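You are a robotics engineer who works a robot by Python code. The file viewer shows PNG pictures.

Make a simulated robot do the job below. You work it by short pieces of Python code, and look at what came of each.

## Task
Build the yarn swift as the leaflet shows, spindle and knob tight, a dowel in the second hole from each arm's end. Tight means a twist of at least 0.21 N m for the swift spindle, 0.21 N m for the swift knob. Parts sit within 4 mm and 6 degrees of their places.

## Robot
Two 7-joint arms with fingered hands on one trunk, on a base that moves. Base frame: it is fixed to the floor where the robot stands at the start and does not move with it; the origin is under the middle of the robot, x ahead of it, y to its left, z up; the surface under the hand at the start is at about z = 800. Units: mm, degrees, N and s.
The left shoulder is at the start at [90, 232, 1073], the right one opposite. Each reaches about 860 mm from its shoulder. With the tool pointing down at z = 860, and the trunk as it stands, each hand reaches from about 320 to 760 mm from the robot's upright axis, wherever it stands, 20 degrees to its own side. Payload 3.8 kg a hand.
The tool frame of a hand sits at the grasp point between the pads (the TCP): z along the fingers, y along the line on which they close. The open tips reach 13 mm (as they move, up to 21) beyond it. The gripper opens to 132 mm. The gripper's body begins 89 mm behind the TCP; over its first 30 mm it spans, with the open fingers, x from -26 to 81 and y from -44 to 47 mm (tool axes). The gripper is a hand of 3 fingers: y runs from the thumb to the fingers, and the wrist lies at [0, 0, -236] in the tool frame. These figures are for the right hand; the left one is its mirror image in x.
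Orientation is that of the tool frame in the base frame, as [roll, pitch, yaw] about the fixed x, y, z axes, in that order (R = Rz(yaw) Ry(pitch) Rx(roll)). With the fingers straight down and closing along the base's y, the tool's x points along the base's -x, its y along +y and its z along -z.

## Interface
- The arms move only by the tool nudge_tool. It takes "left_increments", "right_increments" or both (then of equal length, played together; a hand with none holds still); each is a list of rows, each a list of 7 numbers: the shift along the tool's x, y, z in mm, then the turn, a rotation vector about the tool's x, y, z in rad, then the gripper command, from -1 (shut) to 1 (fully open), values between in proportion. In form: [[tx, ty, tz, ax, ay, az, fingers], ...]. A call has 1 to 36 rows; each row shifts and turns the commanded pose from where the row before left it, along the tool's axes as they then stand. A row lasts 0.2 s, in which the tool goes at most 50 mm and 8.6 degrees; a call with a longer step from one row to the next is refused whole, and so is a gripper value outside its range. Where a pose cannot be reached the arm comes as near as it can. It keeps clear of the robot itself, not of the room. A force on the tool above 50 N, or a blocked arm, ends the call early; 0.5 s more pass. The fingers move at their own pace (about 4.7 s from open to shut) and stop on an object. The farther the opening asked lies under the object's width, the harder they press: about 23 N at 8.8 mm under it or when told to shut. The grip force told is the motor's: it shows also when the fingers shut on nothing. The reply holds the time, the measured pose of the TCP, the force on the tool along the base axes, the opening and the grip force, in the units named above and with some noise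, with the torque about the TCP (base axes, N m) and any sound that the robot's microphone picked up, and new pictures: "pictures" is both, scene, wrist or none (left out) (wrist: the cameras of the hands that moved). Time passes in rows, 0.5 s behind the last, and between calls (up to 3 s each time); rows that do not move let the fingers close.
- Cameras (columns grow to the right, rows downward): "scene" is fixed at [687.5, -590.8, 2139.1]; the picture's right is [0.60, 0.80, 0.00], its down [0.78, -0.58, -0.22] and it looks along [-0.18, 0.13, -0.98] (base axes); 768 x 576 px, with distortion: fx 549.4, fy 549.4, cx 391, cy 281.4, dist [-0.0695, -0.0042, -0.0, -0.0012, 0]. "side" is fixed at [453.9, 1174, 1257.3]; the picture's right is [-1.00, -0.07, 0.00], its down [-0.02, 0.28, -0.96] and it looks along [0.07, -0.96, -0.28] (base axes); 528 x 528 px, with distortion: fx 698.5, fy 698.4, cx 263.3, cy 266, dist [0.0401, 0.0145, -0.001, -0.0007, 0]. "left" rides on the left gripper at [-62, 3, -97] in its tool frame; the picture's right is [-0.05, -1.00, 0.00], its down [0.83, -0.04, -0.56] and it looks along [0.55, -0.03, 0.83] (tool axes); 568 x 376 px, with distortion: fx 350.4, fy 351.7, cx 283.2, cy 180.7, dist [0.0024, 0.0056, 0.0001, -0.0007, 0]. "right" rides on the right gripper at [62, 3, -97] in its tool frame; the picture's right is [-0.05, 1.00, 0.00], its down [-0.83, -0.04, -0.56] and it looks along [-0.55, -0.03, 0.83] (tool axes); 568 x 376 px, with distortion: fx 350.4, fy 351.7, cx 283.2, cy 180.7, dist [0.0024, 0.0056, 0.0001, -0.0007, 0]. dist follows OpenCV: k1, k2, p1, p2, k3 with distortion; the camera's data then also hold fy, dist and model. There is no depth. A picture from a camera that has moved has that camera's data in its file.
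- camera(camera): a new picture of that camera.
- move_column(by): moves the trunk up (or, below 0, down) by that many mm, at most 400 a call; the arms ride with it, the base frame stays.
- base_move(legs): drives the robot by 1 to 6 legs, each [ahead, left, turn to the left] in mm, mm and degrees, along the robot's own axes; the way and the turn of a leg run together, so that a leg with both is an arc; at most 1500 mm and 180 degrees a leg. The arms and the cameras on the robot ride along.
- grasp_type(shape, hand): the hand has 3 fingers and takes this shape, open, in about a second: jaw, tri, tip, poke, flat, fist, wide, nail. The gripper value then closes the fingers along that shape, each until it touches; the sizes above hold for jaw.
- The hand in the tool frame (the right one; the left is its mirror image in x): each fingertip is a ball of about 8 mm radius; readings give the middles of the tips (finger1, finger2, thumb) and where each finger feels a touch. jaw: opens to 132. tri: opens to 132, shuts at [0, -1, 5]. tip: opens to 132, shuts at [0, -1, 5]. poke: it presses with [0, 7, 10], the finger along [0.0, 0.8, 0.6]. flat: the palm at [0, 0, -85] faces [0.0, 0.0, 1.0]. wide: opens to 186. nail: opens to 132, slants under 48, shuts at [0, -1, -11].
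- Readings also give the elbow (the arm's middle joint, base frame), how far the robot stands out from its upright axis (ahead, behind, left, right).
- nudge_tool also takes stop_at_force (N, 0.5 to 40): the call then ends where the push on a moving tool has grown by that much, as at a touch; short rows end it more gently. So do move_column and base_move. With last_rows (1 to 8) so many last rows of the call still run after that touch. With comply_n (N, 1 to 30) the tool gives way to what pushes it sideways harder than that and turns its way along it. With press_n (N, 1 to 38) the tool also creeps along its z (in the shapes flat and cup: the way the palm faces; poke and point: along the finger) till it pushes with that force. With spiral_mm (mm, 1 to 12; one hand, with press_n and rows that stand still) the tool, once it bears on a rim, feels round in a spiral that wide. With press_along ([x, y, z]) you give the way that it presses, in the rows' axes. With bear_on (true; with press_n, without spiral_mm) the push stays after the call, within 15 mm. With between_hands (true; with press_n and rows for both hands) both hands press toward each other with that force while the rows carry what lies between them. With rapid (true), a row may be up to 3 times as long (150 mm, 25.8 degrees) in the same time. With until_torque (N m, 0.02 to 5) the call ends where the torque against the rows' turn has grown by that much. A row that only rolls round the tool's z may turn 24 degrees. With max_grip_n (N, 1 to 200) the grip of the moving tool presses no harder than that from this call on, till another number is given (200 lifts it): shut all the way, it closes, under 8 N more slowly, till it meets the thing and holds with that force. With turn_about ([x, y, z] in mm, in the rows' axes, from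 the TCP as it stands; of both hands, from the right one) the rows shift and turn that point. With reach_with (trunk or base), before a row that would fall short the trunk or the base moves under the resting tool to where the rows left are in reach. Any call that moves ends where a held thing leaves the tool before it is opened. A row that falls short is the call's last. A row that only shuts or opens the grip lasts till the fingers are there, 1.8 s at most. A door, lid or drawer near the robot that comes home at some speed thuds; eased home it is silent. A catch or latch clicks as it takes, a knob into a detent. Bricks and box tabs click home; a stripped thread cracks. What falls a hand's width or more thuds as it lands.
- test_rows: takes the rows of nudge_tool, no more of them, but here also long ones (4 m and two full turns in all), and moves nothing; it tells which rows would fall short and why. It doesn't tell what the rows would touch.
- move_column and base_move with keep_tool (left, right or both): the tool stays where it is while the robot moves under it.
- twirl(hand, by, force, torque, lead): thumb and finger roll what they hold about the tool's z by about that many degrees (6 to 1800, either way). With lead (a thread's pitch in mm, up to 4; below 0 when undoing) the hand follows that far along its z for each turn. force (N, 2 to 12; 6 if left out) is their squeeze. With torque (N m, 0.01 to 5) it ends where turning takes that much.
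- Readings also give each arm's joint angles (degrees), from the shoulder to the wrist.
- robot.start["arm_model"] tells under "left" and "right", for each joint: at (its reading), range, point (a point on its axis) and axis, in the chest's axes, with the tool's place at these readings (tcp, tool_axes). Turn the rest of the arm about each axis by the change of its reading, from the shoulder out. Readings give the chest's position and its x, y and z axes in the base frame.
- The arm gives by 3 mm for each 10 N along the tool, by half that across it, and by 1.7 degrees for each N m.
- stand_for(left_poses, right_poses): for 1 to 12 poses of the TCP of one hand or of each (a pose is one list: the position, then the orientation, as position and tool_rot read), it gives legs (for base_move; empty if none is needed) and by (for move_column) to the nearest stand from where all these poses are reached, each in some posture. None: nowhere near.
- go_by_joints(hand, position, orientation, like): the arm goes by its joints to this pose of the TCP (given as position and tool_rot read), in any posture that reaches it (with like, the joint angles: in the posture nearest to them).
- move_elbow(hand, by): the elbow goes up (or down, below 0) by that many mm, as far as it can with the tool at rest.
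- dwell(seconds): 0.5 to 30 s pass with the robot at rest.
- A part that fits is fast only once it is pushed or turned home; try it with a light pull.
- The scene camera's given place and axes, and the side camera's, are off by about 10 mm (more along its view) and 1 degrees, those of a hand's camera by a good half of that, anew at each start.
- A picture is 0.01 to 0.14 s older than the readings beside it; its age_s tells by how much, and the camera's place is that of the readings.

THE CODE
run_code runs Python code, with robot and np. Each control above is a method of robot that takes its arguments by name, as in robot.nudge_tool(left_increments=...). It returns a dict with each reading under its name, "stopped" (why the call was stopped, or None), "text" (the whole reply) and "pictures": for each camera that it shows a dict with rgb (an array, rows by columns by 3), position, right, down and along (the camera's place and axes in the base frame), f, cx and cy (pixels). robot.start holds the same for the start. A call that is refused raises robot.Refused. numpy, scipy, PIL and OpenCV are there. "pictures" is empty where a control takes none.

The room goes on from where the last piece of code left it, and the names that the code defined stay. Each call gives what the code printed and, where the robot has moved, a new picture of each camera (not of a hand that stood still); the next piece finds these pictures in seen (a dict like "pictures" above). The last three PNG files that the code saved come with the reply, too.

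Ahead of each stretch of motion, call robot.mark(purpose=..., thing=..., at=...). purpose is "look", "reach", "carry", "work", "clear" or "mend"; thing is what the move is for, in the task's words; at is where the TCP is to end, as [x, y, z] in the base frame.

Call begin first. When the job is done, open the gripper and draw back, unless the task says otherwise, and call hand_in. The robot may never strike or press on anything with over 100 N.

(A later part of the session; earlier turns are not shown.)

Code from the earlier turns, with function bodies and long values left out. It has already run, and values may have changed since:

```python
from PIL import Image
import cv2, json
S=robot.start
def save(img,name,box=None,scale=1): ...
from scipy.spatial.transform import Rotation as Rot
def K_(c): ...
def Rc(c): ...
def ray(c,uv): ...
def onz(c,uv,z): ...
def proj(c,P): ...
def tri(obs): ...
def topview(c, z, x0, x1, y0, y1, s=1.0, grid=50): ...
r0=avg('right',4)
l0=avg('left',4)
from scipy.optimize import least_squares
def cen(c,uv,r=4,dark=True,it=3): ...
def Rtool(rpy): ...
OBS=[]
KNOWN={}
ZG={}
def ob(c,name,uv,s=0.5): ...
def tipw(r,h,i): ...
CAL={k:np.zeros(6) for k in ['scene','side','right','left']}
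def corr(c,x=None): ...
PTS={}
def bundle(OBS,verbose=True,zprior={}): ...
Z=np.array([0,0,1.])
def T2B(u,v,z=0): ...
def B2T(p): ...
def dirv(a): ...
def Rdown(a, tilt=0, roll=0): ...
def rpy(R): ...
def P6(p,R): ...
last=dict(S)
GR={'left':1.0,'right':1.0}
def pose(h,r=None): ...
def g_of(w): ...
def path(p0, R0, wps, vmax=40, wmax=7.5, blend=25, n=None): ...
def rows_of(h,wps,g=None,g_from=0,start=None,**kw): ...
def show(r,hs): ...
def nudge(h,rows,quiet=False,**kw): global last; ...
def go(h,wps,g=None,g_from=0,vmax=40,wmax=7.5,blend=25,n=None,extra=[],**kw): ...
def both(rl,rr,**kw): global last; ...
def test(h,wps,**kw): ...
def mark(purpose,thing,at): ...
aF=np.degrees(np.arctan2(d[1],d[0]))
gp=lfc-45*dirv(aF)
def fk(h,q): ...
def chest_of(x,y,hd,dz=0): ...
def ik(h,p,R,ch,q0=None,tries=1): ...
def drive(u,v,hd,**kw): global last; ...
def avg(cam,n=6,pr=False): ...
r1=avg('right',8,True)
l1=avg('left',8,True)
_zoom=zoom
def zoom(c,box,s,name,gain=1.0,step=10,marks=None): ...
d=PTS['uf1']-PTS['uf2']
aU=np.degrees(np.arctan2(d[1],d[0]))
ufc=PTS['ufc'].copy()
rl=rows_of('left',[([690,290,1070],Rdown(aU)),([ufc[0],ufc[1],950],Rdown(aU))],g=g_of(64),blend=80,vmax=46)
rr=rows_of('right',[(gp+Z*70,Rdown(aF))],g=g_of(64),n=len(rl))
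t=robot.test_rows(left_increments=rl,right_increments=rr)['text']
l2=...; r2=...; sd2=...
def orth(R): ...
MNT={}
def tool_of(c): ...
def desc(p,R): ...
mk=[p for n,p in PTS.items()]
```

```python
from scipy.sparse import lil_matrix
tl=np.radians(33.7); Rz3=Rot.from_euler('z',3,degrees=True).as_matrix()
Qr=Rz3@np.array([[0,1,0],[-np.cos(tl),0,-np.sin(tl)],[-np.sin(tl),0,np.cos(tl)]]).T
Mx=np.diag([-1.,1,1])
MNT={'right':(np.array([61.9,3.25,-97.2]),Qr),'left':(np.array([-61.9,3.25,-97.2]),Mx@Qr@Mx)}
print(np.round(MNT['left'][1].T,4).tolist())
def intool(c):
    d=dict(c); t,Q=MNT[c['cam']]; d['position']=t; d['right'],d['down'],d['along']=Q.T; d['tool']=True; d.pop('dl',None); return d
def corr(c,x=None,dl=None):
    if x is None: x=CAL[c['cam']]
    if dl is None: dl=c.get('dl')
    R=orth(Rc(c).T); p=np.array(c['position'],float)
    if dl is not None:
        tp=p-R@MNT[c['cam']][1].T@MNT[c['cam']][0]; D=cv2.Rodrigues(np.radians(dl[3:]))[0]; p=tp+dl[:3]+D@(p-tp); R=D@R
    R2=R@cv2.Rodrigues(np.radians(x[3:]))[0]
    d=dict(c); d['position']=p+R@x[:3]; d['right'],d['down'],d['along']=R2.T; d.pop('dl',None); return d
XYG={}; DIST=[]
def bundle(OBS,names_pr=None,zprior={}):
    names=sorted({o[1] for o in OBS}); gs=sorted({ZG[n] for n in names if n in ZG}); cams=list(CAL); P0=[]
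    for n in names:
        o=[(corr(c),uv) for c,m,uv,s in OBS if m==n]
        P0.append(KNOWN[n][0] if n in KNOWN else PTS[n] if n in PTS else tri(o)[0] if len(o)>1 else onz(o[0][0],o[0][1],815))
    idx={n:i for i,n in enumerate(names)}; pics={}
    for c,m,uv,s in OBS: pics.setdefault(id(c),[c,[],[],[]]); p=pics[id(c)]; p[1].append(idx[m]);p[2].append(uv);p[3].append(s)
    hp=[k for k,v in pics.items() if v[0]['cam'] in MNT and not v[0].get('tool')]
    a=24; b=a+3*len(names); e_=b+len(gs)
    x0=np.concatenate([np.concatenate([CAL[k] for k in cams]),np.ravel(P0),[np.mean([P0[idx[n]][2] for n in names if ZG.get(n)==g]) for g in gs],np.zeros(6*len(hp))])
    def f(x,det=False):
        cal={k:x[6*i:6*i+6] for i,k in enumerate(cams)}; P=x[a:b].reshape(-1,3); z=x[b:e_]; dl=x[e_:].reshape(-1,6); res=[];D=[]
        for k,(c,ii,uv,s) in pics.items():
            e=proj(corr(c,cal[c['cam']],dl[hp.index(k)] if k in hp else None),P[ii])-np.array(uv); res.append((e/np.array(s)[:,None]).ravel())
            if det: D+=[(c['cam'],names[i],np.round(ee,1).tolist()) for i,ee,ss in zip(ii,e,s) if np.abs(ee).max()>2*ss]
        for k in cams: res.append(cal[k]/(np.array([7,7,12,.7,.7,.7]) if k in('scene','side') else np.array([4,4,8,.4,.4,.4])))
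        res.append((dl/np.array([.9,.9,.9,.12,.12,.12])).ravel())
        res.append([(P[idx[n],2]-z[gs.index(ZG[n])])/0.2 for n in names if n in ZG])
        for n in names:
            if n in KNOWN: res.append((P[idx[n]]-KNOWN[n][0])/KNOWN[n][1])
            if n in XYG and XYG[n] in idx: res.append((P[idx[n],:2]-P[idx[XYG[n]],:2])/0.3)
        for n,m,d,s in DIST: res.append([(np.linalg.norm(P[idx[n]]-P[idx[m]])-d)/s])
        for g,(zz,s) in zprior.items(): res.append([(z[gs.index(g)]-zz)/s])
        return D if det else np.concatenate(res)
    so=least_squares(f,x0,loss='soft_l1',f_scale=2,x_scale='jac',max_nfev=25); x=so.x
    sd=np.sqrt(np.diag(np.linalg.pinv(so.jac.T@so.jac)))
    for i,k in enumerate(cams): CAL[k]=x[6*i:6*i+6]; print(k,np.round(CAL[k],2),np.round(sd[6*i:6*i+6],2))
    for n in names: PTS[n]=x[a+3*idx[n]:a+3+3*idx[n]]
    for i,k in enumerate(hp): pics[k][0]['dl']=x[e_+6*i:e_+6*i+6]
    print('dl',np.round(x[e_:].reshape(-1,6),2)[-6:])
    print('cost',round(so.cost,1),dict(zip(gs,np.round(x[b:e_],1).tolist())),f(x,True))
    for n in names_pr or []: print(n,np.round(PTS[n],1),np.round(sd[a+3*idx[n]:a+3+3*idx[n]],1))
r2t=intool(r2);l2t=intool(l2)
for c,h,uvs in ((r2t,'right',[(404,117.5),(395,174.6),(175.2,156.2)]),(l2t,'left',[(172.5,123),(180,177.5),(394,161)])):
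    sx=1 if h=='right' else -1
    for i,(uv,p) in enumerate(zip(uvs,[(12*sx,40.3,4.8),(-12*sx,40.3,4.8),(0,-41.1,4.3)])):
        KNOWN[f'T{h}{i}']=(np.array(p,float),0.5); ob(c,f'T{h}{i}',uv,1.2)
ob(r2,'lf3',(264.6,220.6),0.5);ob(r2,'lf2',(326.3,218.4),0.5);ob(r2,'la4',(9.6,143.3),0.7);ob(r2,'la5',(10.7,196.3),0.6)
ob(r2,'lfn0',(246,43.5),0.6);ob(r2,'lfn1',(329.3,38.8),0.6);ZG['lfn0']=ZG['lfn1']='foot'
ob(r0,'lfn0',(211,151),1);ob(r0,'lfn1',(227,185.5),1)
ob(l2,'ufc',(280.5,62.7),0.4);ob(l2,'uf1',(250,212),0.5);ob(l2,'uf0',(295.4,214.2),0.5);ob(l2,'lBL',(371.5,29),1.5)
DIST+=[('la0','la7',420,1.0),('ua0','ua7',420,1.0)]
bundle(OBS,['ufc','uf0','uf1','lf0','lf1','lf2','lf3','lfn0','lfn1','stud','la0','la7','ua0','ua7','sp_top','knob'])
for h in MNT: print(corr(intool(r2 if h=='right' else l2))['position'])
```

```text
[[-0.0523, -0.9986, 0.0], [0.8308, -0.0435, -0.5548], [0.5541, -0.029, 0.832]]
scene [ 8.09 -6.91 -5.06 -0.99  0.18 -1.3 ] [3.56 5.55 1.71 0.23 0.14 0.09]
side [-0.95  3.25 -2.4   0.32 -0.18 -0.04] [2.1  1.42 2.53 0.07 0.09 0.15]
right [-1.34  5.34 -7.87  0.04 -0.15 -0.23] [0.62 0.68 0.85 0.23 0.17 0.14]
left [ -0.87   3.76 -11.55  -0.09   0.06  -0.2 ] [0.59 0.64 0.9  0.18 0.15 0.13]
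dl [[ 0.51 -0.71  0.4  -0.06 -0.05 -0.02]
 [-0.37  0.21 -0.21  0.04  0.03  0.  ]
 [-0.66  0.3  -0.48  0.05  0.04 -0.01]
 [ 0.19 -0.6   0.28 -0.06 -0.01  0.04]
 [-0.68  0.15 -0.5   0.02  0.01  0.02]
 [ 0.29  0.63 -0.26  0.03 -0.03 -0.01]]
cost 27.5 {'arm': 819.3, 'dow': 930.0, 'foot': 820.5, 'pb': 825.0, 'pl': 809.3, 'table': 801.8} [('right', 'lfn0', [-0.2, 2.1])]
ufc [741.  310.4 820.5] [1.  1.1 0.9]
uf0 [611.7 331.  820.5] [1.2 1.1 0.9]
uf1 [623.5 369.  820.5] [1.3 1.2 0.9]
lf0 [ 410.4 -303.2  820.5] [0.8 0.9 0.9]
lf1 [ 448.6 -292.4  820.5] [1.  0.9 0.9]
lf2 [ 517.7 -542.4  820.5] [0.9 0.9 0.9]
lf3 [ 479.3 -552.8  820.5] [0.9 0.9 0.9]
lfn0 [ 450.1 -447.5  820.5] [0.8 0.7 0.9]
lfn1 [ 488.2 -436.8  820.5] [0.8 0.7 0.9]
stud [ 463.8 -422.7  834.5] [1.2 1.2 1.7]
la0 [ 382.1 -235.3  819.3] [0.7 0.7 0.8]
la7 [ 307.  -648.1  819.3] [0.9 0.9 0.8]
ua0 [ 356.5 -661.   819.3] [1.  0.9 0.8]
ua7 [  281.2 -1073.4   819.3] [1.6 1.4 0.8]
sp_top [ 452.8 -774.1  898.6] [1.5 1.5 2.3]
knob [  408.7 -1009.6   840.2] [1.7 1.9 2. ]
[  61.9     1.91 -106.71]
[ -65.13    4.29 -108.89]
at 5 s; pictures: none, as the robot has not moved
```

```python
def rmean(A,B,a): return A@Rot.from_rotvec(a*Rot.from_matrix(A.T@B).as_rotvec()).as_matrix()
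def tool_corr(c):
    p,R=tool_of(c)
    if 'dl' in c: p=p+c['dl'][:3]; R=cv2.Rodrigues(np.radians(c['dl'][3:]))[0]@R
    return p,R
CMD={}
for h,c in (('left',l2),('right',r2)):
    p,R=tool_corr(c); q,Q=pose(h); print(h,desc(*tool_of(c)),'|',desc(p,R),'|',desc(q,Q)); CMD[h]=((2*p+q)/3,rmean(R,Q,0.4))
def rows_of(h,wps,g=None,g_from=0,start=None,**kw):
    p,R=start or CMD[h]; out=[]
    for q,Q,k in path(p,R,wps,**kw):
        gg=GR[h] if (g is None or k<g_from) else g
        out.append([float(a) for a in R.T@(q-p)]+[float(a) for a in Rot.from_matrix(R.T@Q).as_rotvec()]+[float(gg)]); p,R=q,Q
    return out
def play(st,rows,about=None):
    p,R=st; ab=np.zeros(3) if about is None else np.array(about,float)
    for w in rows:
        a=p+R@ab+R@np.array(w[:3]); R=R@Rot.from_rotvec(w[3:6]).as_matrix(); p=a-R@ab
    return p,R
def track(h,rows,r,kw):
    p,R=play(CMD[h],rows,kw.get('turn_about')); q,Q=pose(h,r); F=np.array(r[h+'_wrist_force'])
    print('  dev',h,np.round(q-p,1),np.round(np.degrees(Rot.from_matrix(Q@R.T).as_rotvec()),2))
    if np.linalg.norm(F)>3: q=q-Q@(np.array([.15,.15,.3])*(Q.T@F))
    if r['stopped'] or any(k in kw for k in('press_n','comply_n')): CMD[h]=(q,Q)
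    else: CMD[h]=(p+0.3*(q-p),rmean(R,Q,0.3))
    GR[h]=rows[-1][6]
def nudge(h,rows,quiet=False,**kw):
    global last
    rows=[[float(a) for a in w] for w in rows]
    r=robot.nudge_tool(**{h+'_increments':rows},**kw); last=r
    if not quiet: show(r,[h])
    track(h,rows,r,kw); return r
def both(rl,rr,**kw):
    global last
    n=max(len(rl),len(rr)); rl=rl+[[0]*6+[rl[-1][6]]]*(n-len(rl)); rr=rr+[[0]*6+[rr[-1][6]]]*(n-len(rr))
    r=robot.nudge_tool(left_increments=rl,right_increments=rr,**kw); last=r; show(r,['left','right']); track('left',rl,r,kw); track('right',rr,r,kw); return r
def still(g,n=1): return [[0,0,0,0,0,0,float(g)] for _ in range(n)]
def look(h,n=5,fuse=0.3):
    c=avg(h,n); q,Q=tool_of(c); p,R=CMD[h]; print('  cam',h,desc(q,Q),'dev',np.round(q-p,1))
    if fuse: CMD[h]=(p+fuse*(q-p),rmean(R,Q,fuse))
    return c
lfc=np.mean([PTS['lf%d'%i] for i in range(4)],0); d=PTS['lf0']+PTS['lf1']-PTS['lf2']-PTS['lf3']; aF=np.degrees(np.arctan2(d[1],d[0]))
ufc=PTS['ufc'].copy(); d=(PTS['uf0']+PTS['uf1'])/2-ufc; aU=np.degrees(np.arctan2(d[1],d[0])); print(lfc,aF,ufc,aU)
gp=lfc-45*dirv(aF); gp[2]=817; gl=ufc+45*dirv(aU); gl[2]=817
rl=rows_of('left',[(gl+Z*50,Rdown(aU)),(gl,Rdown(aU))],g=g_of(54),vmax=28,blend=30)
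rr=rows_of('right',[(gp,Rdown(aF))],g=g_of(54),n=len(rl))
mark('reach','lower foot (right hand) and upper foot (left hand)',gp)
r=both(rl+still(g_of(54))+still(-1)+still(-1),rr+still(g_of(54))+still(-1)+still(-1))
r3=look('right');l3=look('left')
```

```text
left [740.6 306.8 951.2] xang 162.30 zdir [-0.26  0.12] | [740.9 307.5 951. ] xang 162.29 zdir [-0.24  0.14] | [740.2 308.6 951.9] xang 162.20 zdir [-0.22 -0.03]
right [ 475.2 -466.2  889. ] xang 105.35 zdir [-0.07 -0.21] | [ 474.5 -466.   888.5] xang 105.37 zdir [-0.08 -0.19] | [ 473.9 -467.6  888.1] xang 105.30 zdir [-0.17 -0.15]
[ 463.99 -422.7   820.5 ] 105.43823267103491 [741.02 310.44 820.51] 162.21744287916349
t 9.0 stopped: None
  left [699.2 325.9 817.1] xang 162.1 zdir [ 0.2 -0.1] F [0.1, 0.8, -0.5] T [-0.03, -0.03, 0.01] w 36.3 gf 22.7 
    tips [[-12.4, 25.2, 4.8], [12.5, 25.0, 5.1], [0.1, -27.0, 4.0]] q [106.7, 92.3, -90.8, 76.1, -74.6, 76.4, -91.6] elb [407.1, 384.2, 1114.5]
  right [ 476.9 -466.   816.4] xang 105.3 zdir [-0.1  0.2] F [-0.2, -0.2, -0.2] T [-0.01, -0.01, 0.02] w 35.3 gf 22.8 
    tips [[12.3, 25.1, 5.5], [-11.8, 26.4, 4.3], [-0.6, -24.9, 3.3]] q [-25.8, 137.5, 39.3, 108.8, 114.4, -57.2, 15.4] elb [239.8, -575.5, 1202.9]
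  | left_mean force: [-1.85, -1.76, 1.79]
  | left_touch: [[-10.7, 19.3, 3.8], [12.4, 19.3, 5.0], [-0.3, -20.4, 4.1]]
  | right_mean force: [0.11, -0.12, 0.1]
  | right_touch: [[10.9, 20.0, 4.9], [-11.8, 19.7, 4.5], [0.2, -20.0, 4.4]]
  | left joints allow a turn about the tool's z of: [80.0, -260.0]
  | right joints allow a turn about the tool's z of: [160.0, -190.0]
  dev left [1.  1.7 0.1] [-0.06 -0.19 -0.12]
  dev right [ 0.9  0.1 -0.6] [ 0.19  0.05 -0.14]
  cam right [ 476.9 -463.8  817. ] xang 105.37 zdir [0.13 0.22] dev [0.6 2.3 0.2]
  cam left [700.8 325.9 816.9] xang 162.20 zdir [ 0.26 -0.05] dev [ 2.3  1.2 -0.1]
at 9 s; pictures: scene, right, left, side
```

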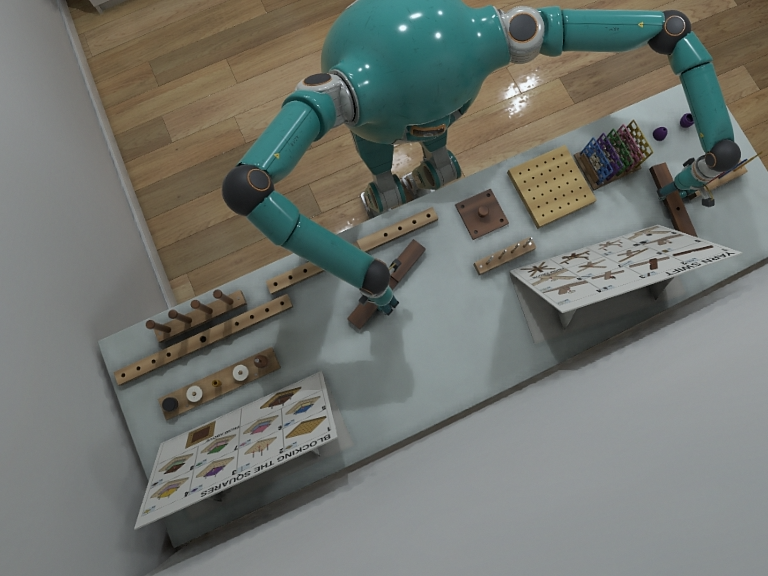

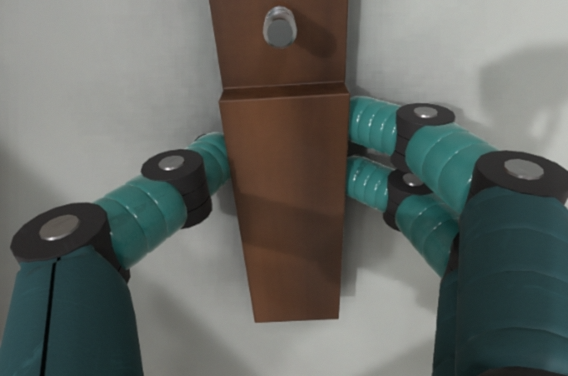

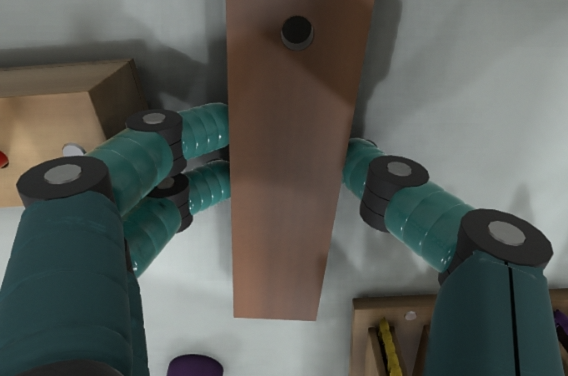

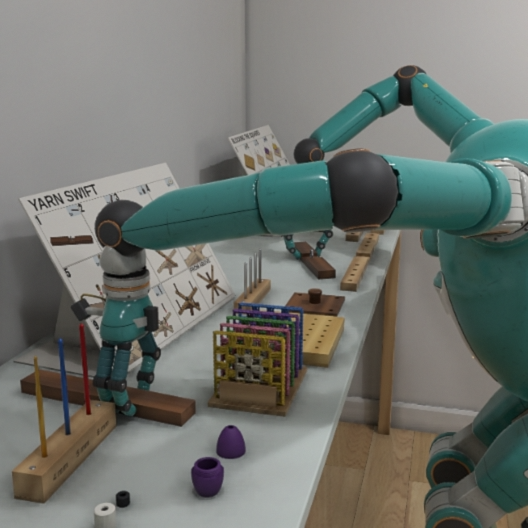

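```python
C0=T2B(600,-335,0); tp=C0-45*dirv(aF)+Z*(CMD['right'][0][2]-0.3)
p,R=CMD['right']; pl,RL=CMD['left']
rr=rows_of('right',[(p+Z*18,R),(tp+Z*18,R),(tp,R)],vmax=16,blend=12)
rl=rows_of('left',[(pl+Z*150,RL),(T2B(525,400,975),Rdown(172))],vmax=32,blend=40,n=len(rr))
t=robot.test_rows(left_increments=rl,right_increments=rr+still(-1,len(rl)-len(rr)))['text']; print(t,len(rl),len(rr))
if t.startswith('every'):
    mark('carry','lower foot to the free work spot; upper foot lifted',tp)
    r=both(rl,rr)
    r4=look('right');l4=look('left')
```

```text
every row is in reach
left fingertips at the last pose, as now bent (base frame): [[603.0, 322.0, 970.0], [580.0, 326.0, 970.0], [585.0, 274.0, 971.0]]
right fingertips at the last pose, as now bent (base frame): [[562.0, -463.0, 811.0], [569.0, -486.0, 811.0], [517.0, -488.0, 812.0]] 11 9
t 11.6 stopped: None
  left [589.3 299.2 975.4] xang 172.4 zdir [0.4 0.1] F [0.4, -0.8, -1.4] T [0.02, 0.06, 0.03] w 36.3 gf 22.9 
    tips [[-12.4, 25.2, 4.8], [12.5, 25.0, 5.1], [0.1, -27.0, 4.0]] q [124.8, 110.5, -83.3, 101.9, -73.1, 98.9, -67.3] elb [319.9, 421.1, 1151.4]
  right [ 540.4 -480.3  814.4] xang 105.3 zdir [-0.1  0.2] F [0.4, -0.4, 0.3] T [0.0, -0.04, -0.01] w 35.4 gf 23.7 
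    tips [[12.3, 25.1, 5.5], [-12.6, 25.0, 5.3], [-0.4, -25.5, 4.2]] q [-38.9, 143.6, 50.8, 90.7, 118.2, -61.8, 6.6] elb [277.7, -558.1, 1180.9]
  | left_touch: [[-10.7, 19.5, 4.6], [12.0, 19.2, 5.4], [-0.8, -20.9, 3.3]]
  | right_touch: [[10.7, 20.3, 6.0], [-12.3, 19.8, 4.9], [0.3, -19.3, 4.3]]
  | left joints allow a turn about the tool's z of: [100.0, -240.0]
  | right joints allow a turn about the tool's z of: [160.0, -180.0]
  dev left [0.7 0.5 0.4] [ 0.14 -0.42  0.4 ]
  dev right [-1.2  0.9 -2.2] [ 0.09  0.08 -0.09]
  cam right [ 540.3 -480.7  816.6] xang 105.28 zdir [0.07 0.19] dev [-1.   0.2  0.7]
  cam left [590.1 298.5 975.5] xang 172.40 zdir [0.47 0.17] dev [ 1.3 -0.3  0.4]
at 12 s; pictures: scene, right, left, side
```

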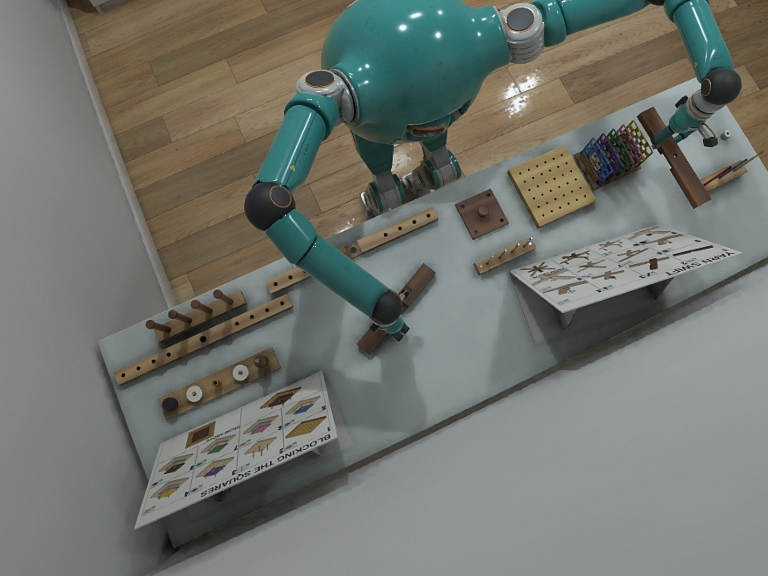

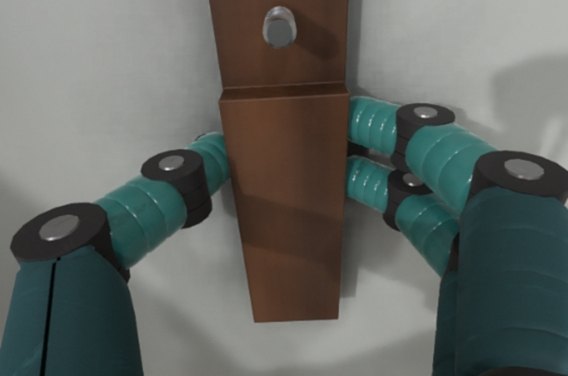

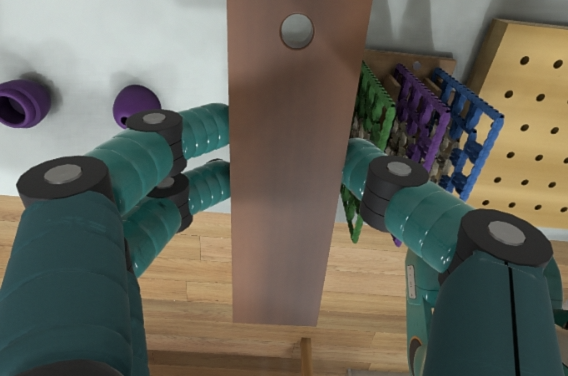

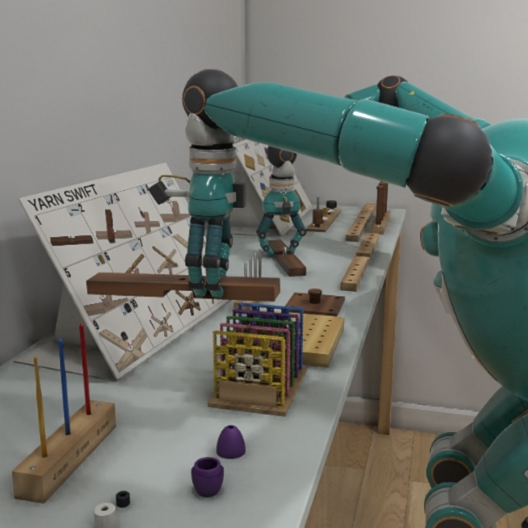

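```python
p,R=CMD['right']; q=T2B(575,-430,965)
mark('clear','lower foot',q)
rows=still(g_of(56))+rows_of('right',[(p+Z*50,R),(q,Rdown(130))],g=g_of(56))
print(robot.test_rows(right_increments=rows)['text'])
r=nudge('right',rows); r5=look('right')
def chest(r=None):
    r=r or last; return np.array(r['chest position']),np.array(r['chest axes']).T
tq=T2B(545,-490,985); q0=np.array(last['right_joint angles'])
e,q1,el=ik('right',tq,Rdown(170),chest(),q0=[115,100,-68,100,105,-105,-60]); print(e,q1,el)
cp,cR=chest()
for a in np.linspace(0,1,9):
    f_=fk('right',q0+a*(q1-q0)); print(B2T(cp+cR@f_[0]),(cR@f_[1])[:,2],B2T(cp+cR@f_[2][3]))
```

```text
every row is in reach
right fingertips at the last pose, as now bent (base frame): [[499.0, -502.0, 959.0], [514.0, -520.0, 959.0], [468.0, -544.0, 960.0]]
t 14.4 stopped: None
  right [ 487.8 -526.8  964.5] xang 130.0 zdir [ 0.2 -0.1] F [-0.3, -0.8, 0.0] T [0.0, 0.01, 0.01] w 55.8 gf 0.0 
    tips [[11.6, 36.3, 5.1], [-12.4, 35.9, 4.8], [-0.3, -36.3, 3.5]] q [-19.6, 128.0, 54.6, 94.1, 117.7, -87.0, -21.1] elb [199.0, -600.0, 1197.4]
  | left_touch: [[-11.7, 19.0, 4.9], [11.9, 19.1, 4.6], [0.2, -21.6, 4.5]]
  | right joints allow a turn about the tool's z of: [200.0, -150.0]
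  dev right [-0.1 -0.1 -0.5] [-0.09 -0.21  0.  ]
  cam right [ 487.8 -527.4  965.2] xang 129.87 zdir [ 0.09 -0.1 ] dev [-0.  -0.6  0.4]
4.7388251352002425e-06 [ 111.49  103.89  -65.48  101.85  107.87 -101.79  -62.93] [ 162.58 -638.43 1151.67]
[ 574.77 -429.61  965.58] [ 0. -0. -1.] [ 301.04 -552.08 1202.85]
[ 564.12 -471.08  987.73] [ 0.03 -0.05 -1.  ] [ 274.04 -562.91 1209.92]
[ 550.83 -504.32  999.82] [ 0.05 -0.07 -1.  ] [ 251.  -574.9 1206.7]
[ 538.86 -526.73 1001.82] [ 0.06 -0.06 -1.  ] [ 235.12 -586.54 1195.68]
[ 531.34 -537.09  996.5 ] [ 0.06 -0.03 -1.  ] [ 228.29 -596.36 1180.41]
[ 529.52 -535.82  988.19] [ 0.06 -0.   -1.  ] [ 230.85 -603.08 1164.88]
[ 532.65 -525.08  981.41] [ 0.04  0.02 -1.  ] [ 241.5  -605.84 1153.01]
[ 538.65 -508.39  979.65] [ 0.02  0.03 -1.  ] [ 257.5  -604.26 1147.95]
[ 545.01 -490.02  984.95] [ 0. -0. -1.] [ 275.15 -598.59 1151.67]
at 14 s; pictures: scene, right, side
```

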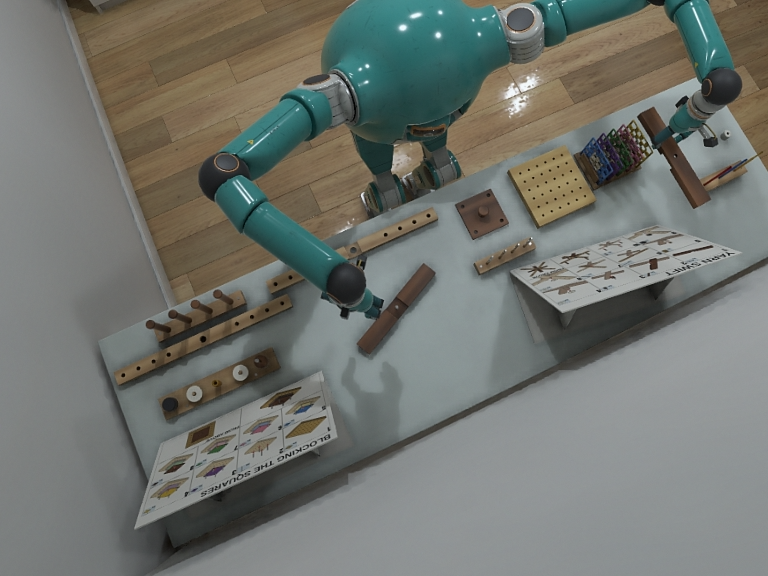

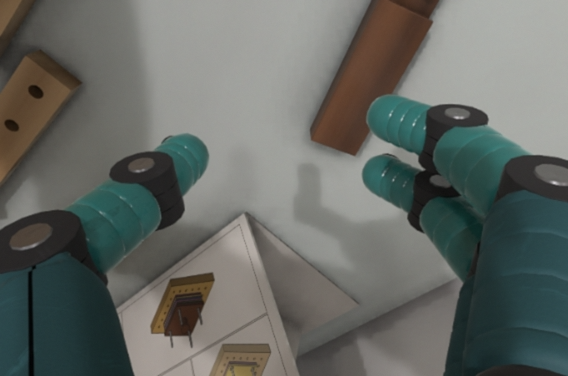

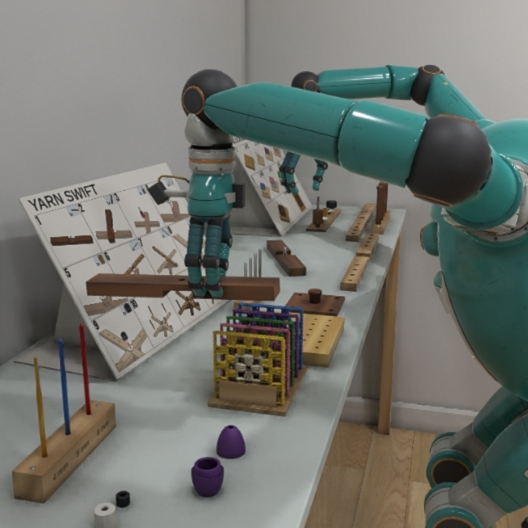

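```python
sc1=avg('scene');sd1=avg('side')
mark('carry','upper foot',C0+45*dirv(aF+90)+Z*817)
r=drive(110,-255,-10.4)
for h in CMD: CMD[h]=pose(h)
r6=look('right',fuse=.5); l6=look('left',fuse=.5)
zoom(r6,(0,0,568,376),2.6,'a.png',1.4,20,proj(corr(r6),list(PTS.values())))
zoom(sc1,(345,250,450,365),10,'b.png',1.5)
zoom(r4,(190,0,380,340),4,'c.png',1.6)
```

```text
t 17.0 stopped: None
  left [578.7 112.6 975.7] xang 172.1 zdir [0.3 0.2] F [-0.3, -0.1, -1.2] T [-0.01, 0.09, 0.0] w 36.4 gf 23.1 
    tips [[-12.4, 25.2, 4.8], [12.5, 25.0, 5.1], [-0.5, -26.4, 4.0]] q [124.8, 110.4, -83.4, 101.7, -73.0, 98.9, -67.4] elb [310.7, 238.3, 1155.6]
  right [ 473.9 -713.2  963. ] xang 129.7 zdir [-0.  -0.1] F [0.6, -0.4, 0.6] T [-0.01, -0.02, -0.02] w 55.8 gf 0.2 
    tips [[11.6, 36.3, 5.1], [-12.4, 35.9, 4.8], [-0.3, -36.3, 3.5]] q [-19.7, 128.1, 54.5, 94.1, 117.7, -86.9, -21.0] elb [183.4, -785.2, 1202.8]
  | left_touch: [[-10.8, 19.4, 4.8], [11.9, 18.9, 5.0], [0.5, -21.4, 3.6]]
[66.3, -266.0, -10.4] [109.5, -275.9, 1057.3] [542.0, 280.0, 609.0, 564.0]
  cam right [ 475.4 -712.2  965.9] xang 129.74 zdir [ 0.09 -0.12] dev [1.5 1.  2.9]
  cam left [578.  111.9 975.9] xang 172.24 zdir [0.32 0.17] dev [-0.7 -0.7  0.2]
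at 17 s; pictures: scene, right, left, side, a.png, b.png, c.png
```

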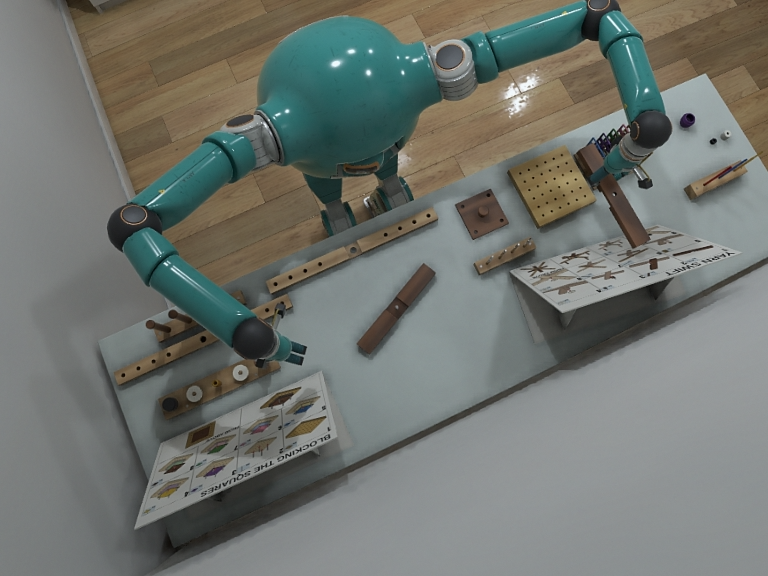

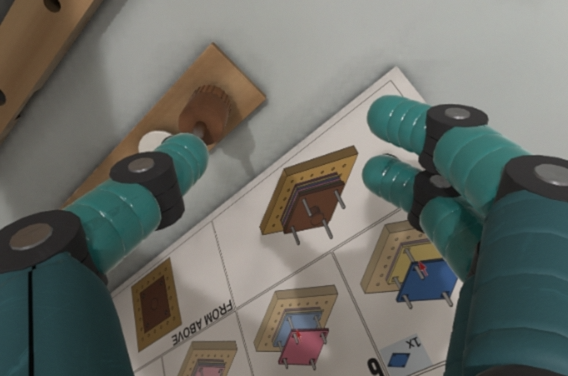

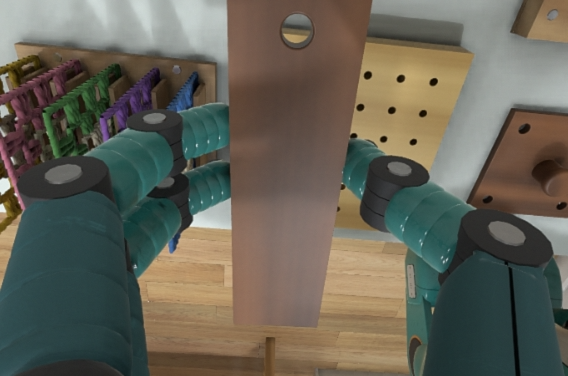

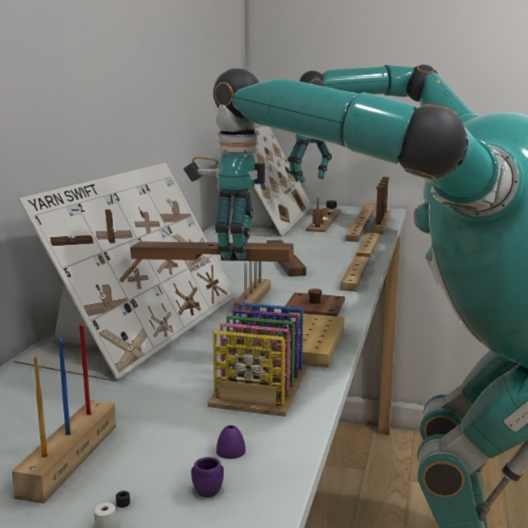

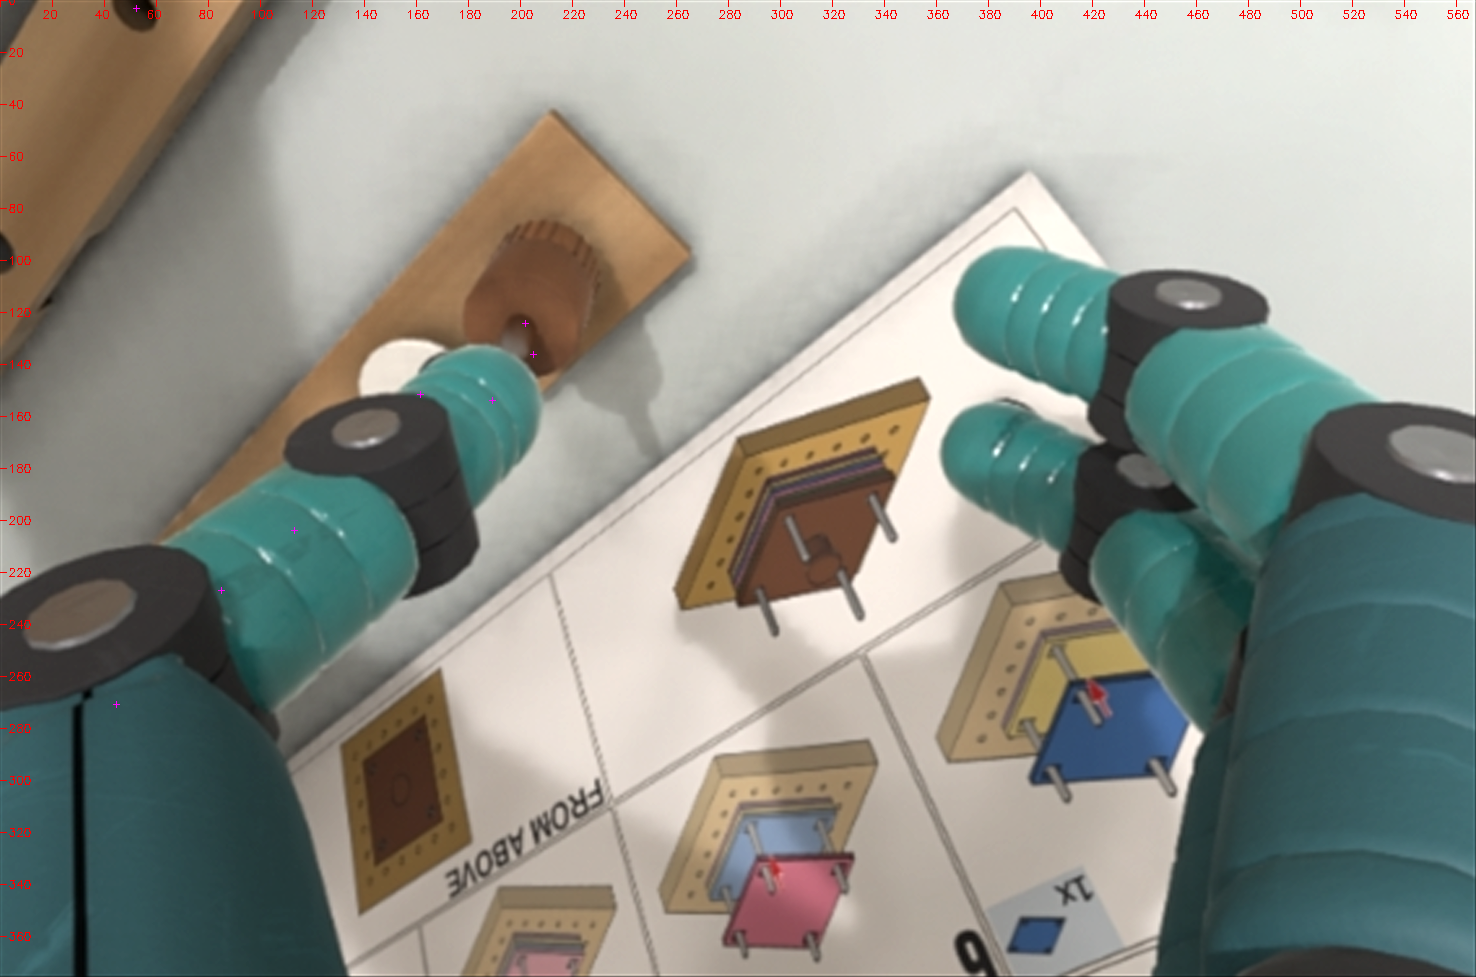

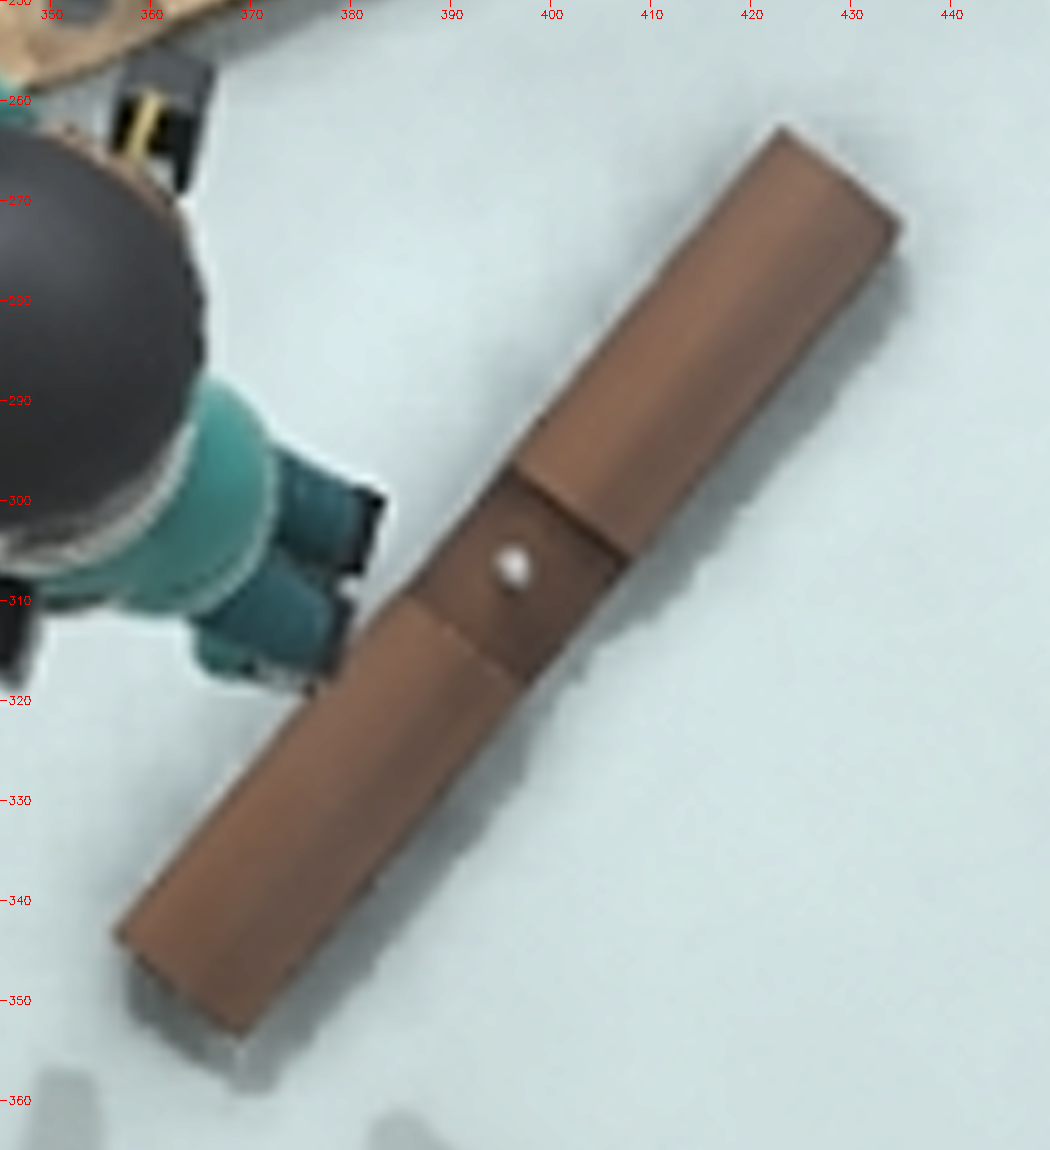

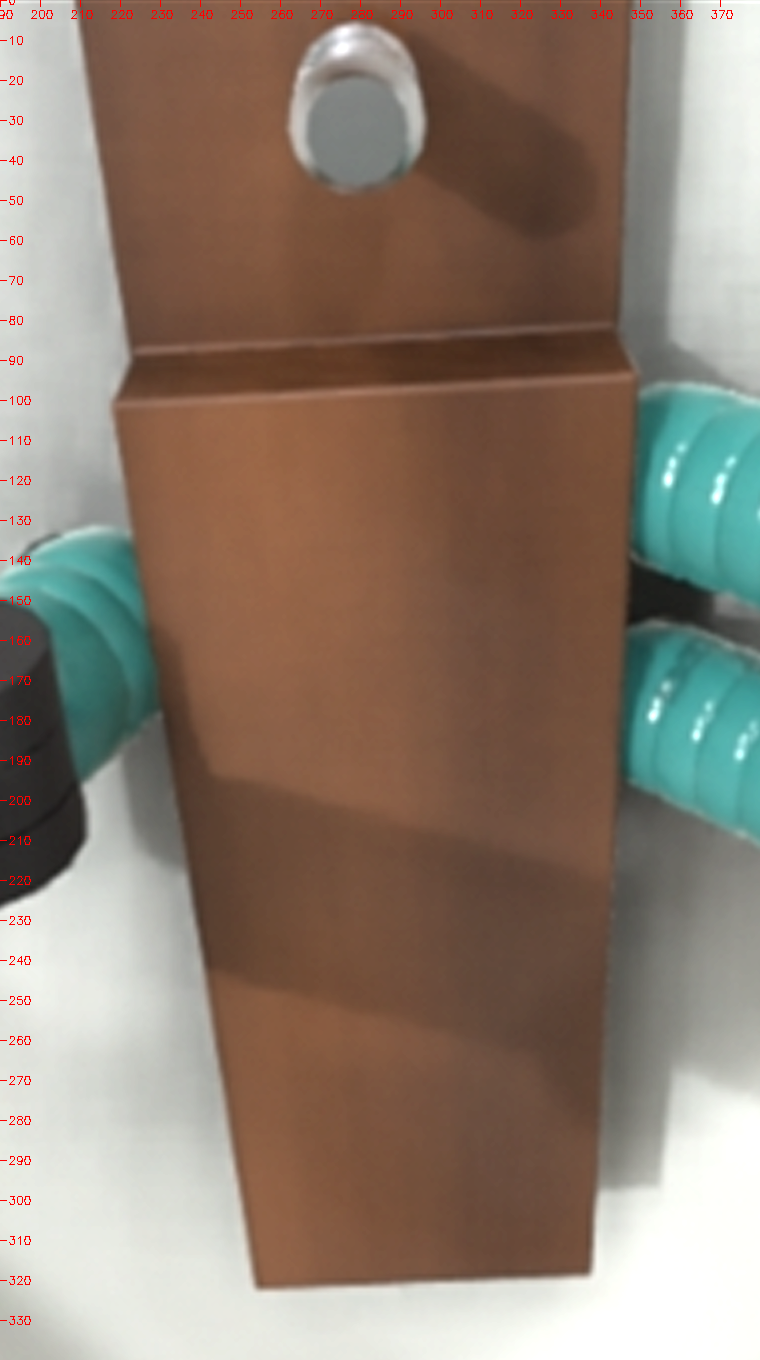

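```python
from scipy.ndimage import map_coordinates, gaussian_filter1d
def edgefit(c,model,x0,sig,search=(6,3,2),name=None,box=None,s=5,gain=1.5,thr=1.5,excl=None):
    # c: corrected camera; model(x)-> list of (N,3) polylines; sig: prior widths
    img=c['f32']; x=np.array(x0,float); x0=np.array(x0,float); sig=np.array(sig,float); H,W=img.shape[:2]
    for sr in search:
        L=[proj(c,l) for l in model(x)]; uv=np.concatenate(L); tg=np.concatenate([np.gradient(l,axis=0) for l in L]); nm=np.stack([-tg[:,1],tg[:,0]],1); nm/=np.linalg.norm(nm,axis=1)[:,None]
        ts=np.arange(-sr-1.5,sr+1.51,0.1); Q=uv[:,None]+ts[None,:,None]*nm[:,None]
        pr=np.stack([map_coordinates(img[...,k],[Q[...,1],Q[...,0]],order=1,mode='nearest') for k in range(3)],-1)
        g=np.linalg.norm(gaussian_filter1d(pr,7,axis=1,order=1),axis=2)*10; g[:,:15]=0; g[:,-15:]=0
        j=g.argmax(1); E=uv+ts[j][:,None]*nm; ok=(g.max(1)>thr)&(j>15)&(j<len(ts)-16)&(E[:,0]>1)&(E[:,0]<W-2)&(E[:,1]>1)&(E[:,1]<H-2)
        if excl is not None: ok&=~excl[np.clip(E[:,1].round().astype(int),0,H-1),np.clip(E[:,0].round().astype(int),0,W-1)]
        def f(y): return np.concatenate([((np.concatenate([proj(c,l) for l in model(y)])-E)*nm).sum(1)[ok]/0.6,(y-x0)/sig])
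        so=least_squares(f,x,loss='cauchy' if sr<=3 else 'soft_l1') if False else None
        w=np.ones(ok.sum())
        for _ in range(3):
            so=least_squares(lambda y:f(y)*np.concatenate([w,np.ones(len(y))]),x); x=so.x; e=f(x)[:ok.sum()]; w=1/np.sqrt(1+(e/(sr/2))**2)
    print('fit',np.round(x,2),'n',ok.sum(),'/',len(ok),'med px',round(float(np.median(np.abs(e))*0.6),2))
    if name:
        L=[proj(c,l) for l in model(x)]; a=np.concatenate(L)
        if box is None: box=(max(a[:,0].min()-25,0)//1,max(a[:,1].min()-25,0)//1,min(a[:,0].max()+25,W)//1,min(a[:,1].max()+25,H)//1)
        s=min(s,1100/(box[3]-box[1]),1300/(box[2]-box[0]))
        im=zoom(c,box,s,None,gain)
        for u,v in a:
            if abs(u)<2000 and abs(v)<2000: cv2.circle(im,(int(round((u-box[0])*s)),int(round((v-box[1])*s))),1,(255,0,255),-1)
        Image.fromarray(im).save(name)
    return x
def seg(a,b,n=20): return np.linspace(np.array(a,float),np.array(b,float),n)
def circ(c,r,a0=0,a1=350,n=30): a=np.radians(np.linspace(a0,a1,n)); return np.array(c,float)+r*np.stack([np.cos(a),np.sin(a),0*a],1)
def Rx6(x): return Rot.from_euler('xyz',x[3:6],degrees=True).as_matrix()
def xf(x,Ls): R=Rx6(x); return [l@R.T+x[:3] for l in Ls]
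def teal(c,d=5):
    f=c['f32']; m=((f[...,1]>f[...,0]*1.25+4)&(f[...,2]>f[...,0]*1.2+4)).astype(np.uint8); return cv2.dilate(m,np.ones((d,d),np.uint8))>0
def m_lf(x): # in right tool frame (z down), origin on top face over the stud
    n=x[6];return xf(x,[seg((-128,20,0),(-24,20,0)),seg((-128,-20,0),(-24,-20,0)),seg((-130,-18,0),(-130,18,0)),seg((-n,-18,0),(-n,18,0)),seg((-n,-18,x[7]),(-n,18,x[7])),seg((-18,20,x[7]),(5,20,x[7]),8),seg((-18,-20,x[7]),(5,-20,x[7]),8),circ((0,0,-x[8]),x[9])])
x=edgefit(corr(intool(r4)),m_lf,[45,0,-3.5,0,0,0,20.3,9,13,3.2],[3,3,3,.3,.3,2,1,2,4,1],name='a.png',excl=teal(r4))
def m_uf(x): return xf(x,[seg((128,20,0),(-5,20,0),30),seg((128,-20,0),(-5,-20,0),30),seg((130,-18,0),(130,18,0)),circ((0,0,0),x[6])])
xu3=edgefit(corr(intool(l3)),m_uf,[-45,0,-3.5,0,0,0,5],[3,3,3,.3,.3,2,1],excl=teal(l3))
xu=edgefit(corr(intool(l6)),m_uf,[-45,0,-2,0,2,0,5],[3,3,3,2,3,2,1],name='b.png',excl=teal(l6))
cs=[onz(corr(sc1),uv,820.5) for uv in [(423,262.4),(435.5,272.2),(369,354),(356.2,343.4)]]; print(np.mean(cs,0),onz(corr(sc1),(396.2,306.4),833)); d=cs[0]+cs[1]-cs[2]-cs[3]; print(np.degrees(np.arctan2(d[1],d[0])))
p,R=tool_of(r4); print(p+R@x[:3],desc(p,R@Rx6(x)),C0)
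```

```text
fit [44.3  -0.47 -4.34  0.5  -0.15 -0.18 19.97 10.02  8.53  4.22] n 130 / 146 med px 0.09
fit [-44.89  -0.58  -3.63   0.12   0.43   0.34   4.51] n 96 / 110 med px 0.1
fit [-44.77  -0.73  -1.8   -0.55   2.82   0.29   4.81] n 100 / 110 med px 0.17
[ 528.41 -438.29  820.5 ] [ 527.64 -438.73  833.  ]
105.56842849073387
[ 528.17 -438.15  821.08] [ 540.3 -480.7  816.6] xang 105.45 zdir [-0.37 -0.1 ] [ 529.67 -437.81    0.  ]
at 17 s; pictures: a.png, b.png
```

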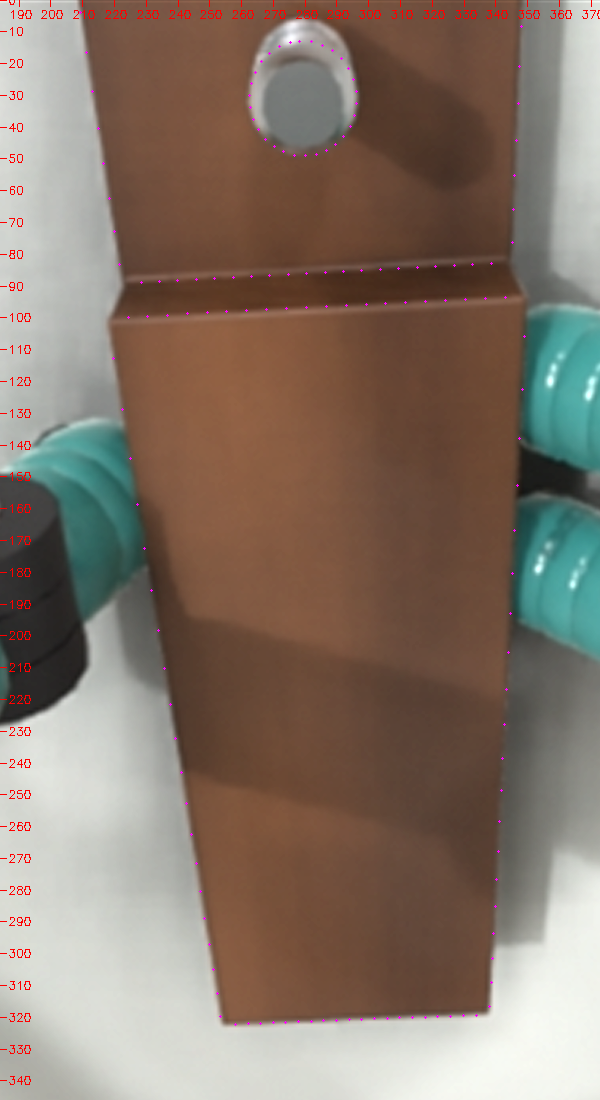

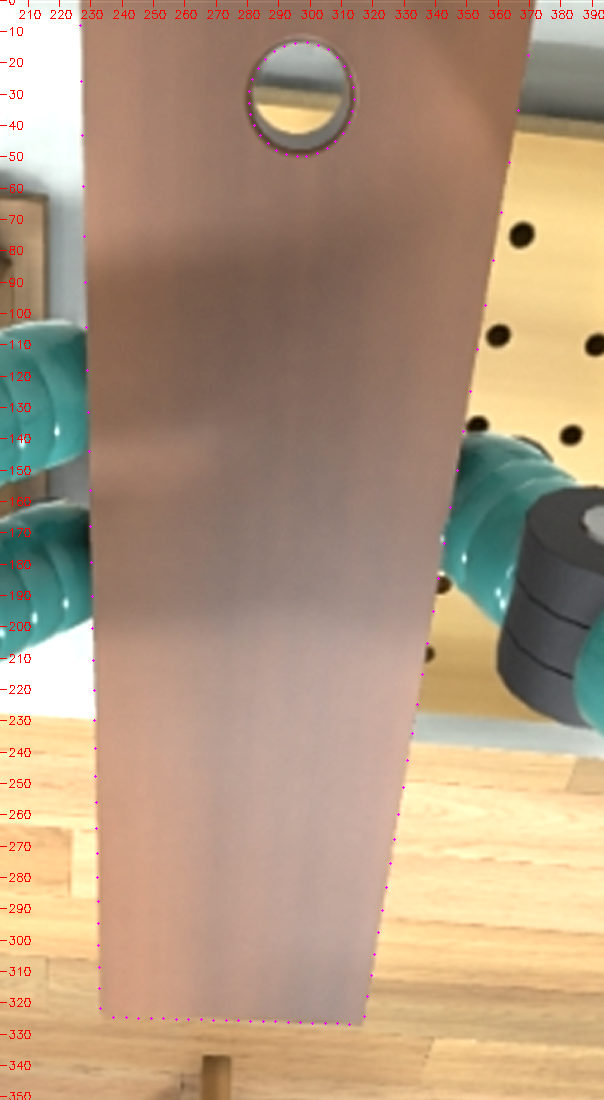

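```python
C=np.array([528.3,-438.2,0]); aF=105.5
def tool_for(P,Robj,xin):
    R=Robj@Rx6(xin).T; return P-R@np.array(xin[:3]),R
xin=np.array([-44.8,-0.7,-1.8,-0.3,2.6,0.3])
ph,Rh=tool_for(C+Z*849,Rdown(aF+90),xin)
wps=[(T2B(495,20,972),Rdown(178)),(T2B(500,-230,962),Rdown(190)),(ph+Z*45,Rh),(ph,Rh)]
t=robot.test_rows(left_increments=rows_of('left',wps,blend=70))['text']; print(t)
if t.startswith('every'):
    mark('carry','upper foot onto the lower foot',ph-Z*28.5)
    r=go('left',wps,blend=70); l7=look('left'); sd7=avg('side'); sc7=avg('scene')
    xu=edgefit(corr(intool(l7)),m_uf,xu,[3,3,3,2,3,2,1],excl=teal(l7))
    zoom(l7,(150,0,450,150),4.5,'a.png',1.6,10,proj(corr(l7),[C+Z*832,C+Z*820.5+20*dirv(aF+90)+35*dirv(aF),C+Z*820.5+20*dirv(aF+90)-35*dirv(aF)]))
    zoom(sd7,(210,200,360,290),9,'b.png',1.6)
```

```text
every row is in reach
left fingertips at the last pose, as now bent (base frame): [[490.0, -422.0, 840.0], [467.0, -428.0, 839.0], [493.0, -475.0, 841.0]]
t 21.2 stopped: None
  left [ 484.9 -449.8  843.2] xang -164.1 zdir [2.4 0.3] F [0.1, 0.5, -1.4] T [-0.01, 0.04, 0.0] w 36.4 gf 22.4 
    tips [[-11.4, 23.4, 4.9], [12.3, 24.7, 4.9], [-0.5, -26.4, 4.0]] q [131.4, 25.5, -89.6, 89.5, -78.3, 78.0, 26.4] elb [496.9, -160.6, 1138.7]
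  | left_touch: [[-10.6, 19.7, 4.6], [11.3, 19.1, 4.8], [0.3, -20.9, 4.0]]
  | left joints allow a turn about the tool's z of: [200.0, -150.0]
  dev left [-0.2 -0.1 -2. ] [-0.14  0.17  0.08]
  cam left [ 485.8 -449.4  843.8] xang -164.26 zdir [2.38 0.27] dev [ 0.7  0.3 -0.7]
fit [-45.82  -0.64  -1.32   0.55   3.4    0.24   3.88] n 98 / 110 med px 0.19
at 21 s; pictures: scene, left, side, a.png, b.png
```

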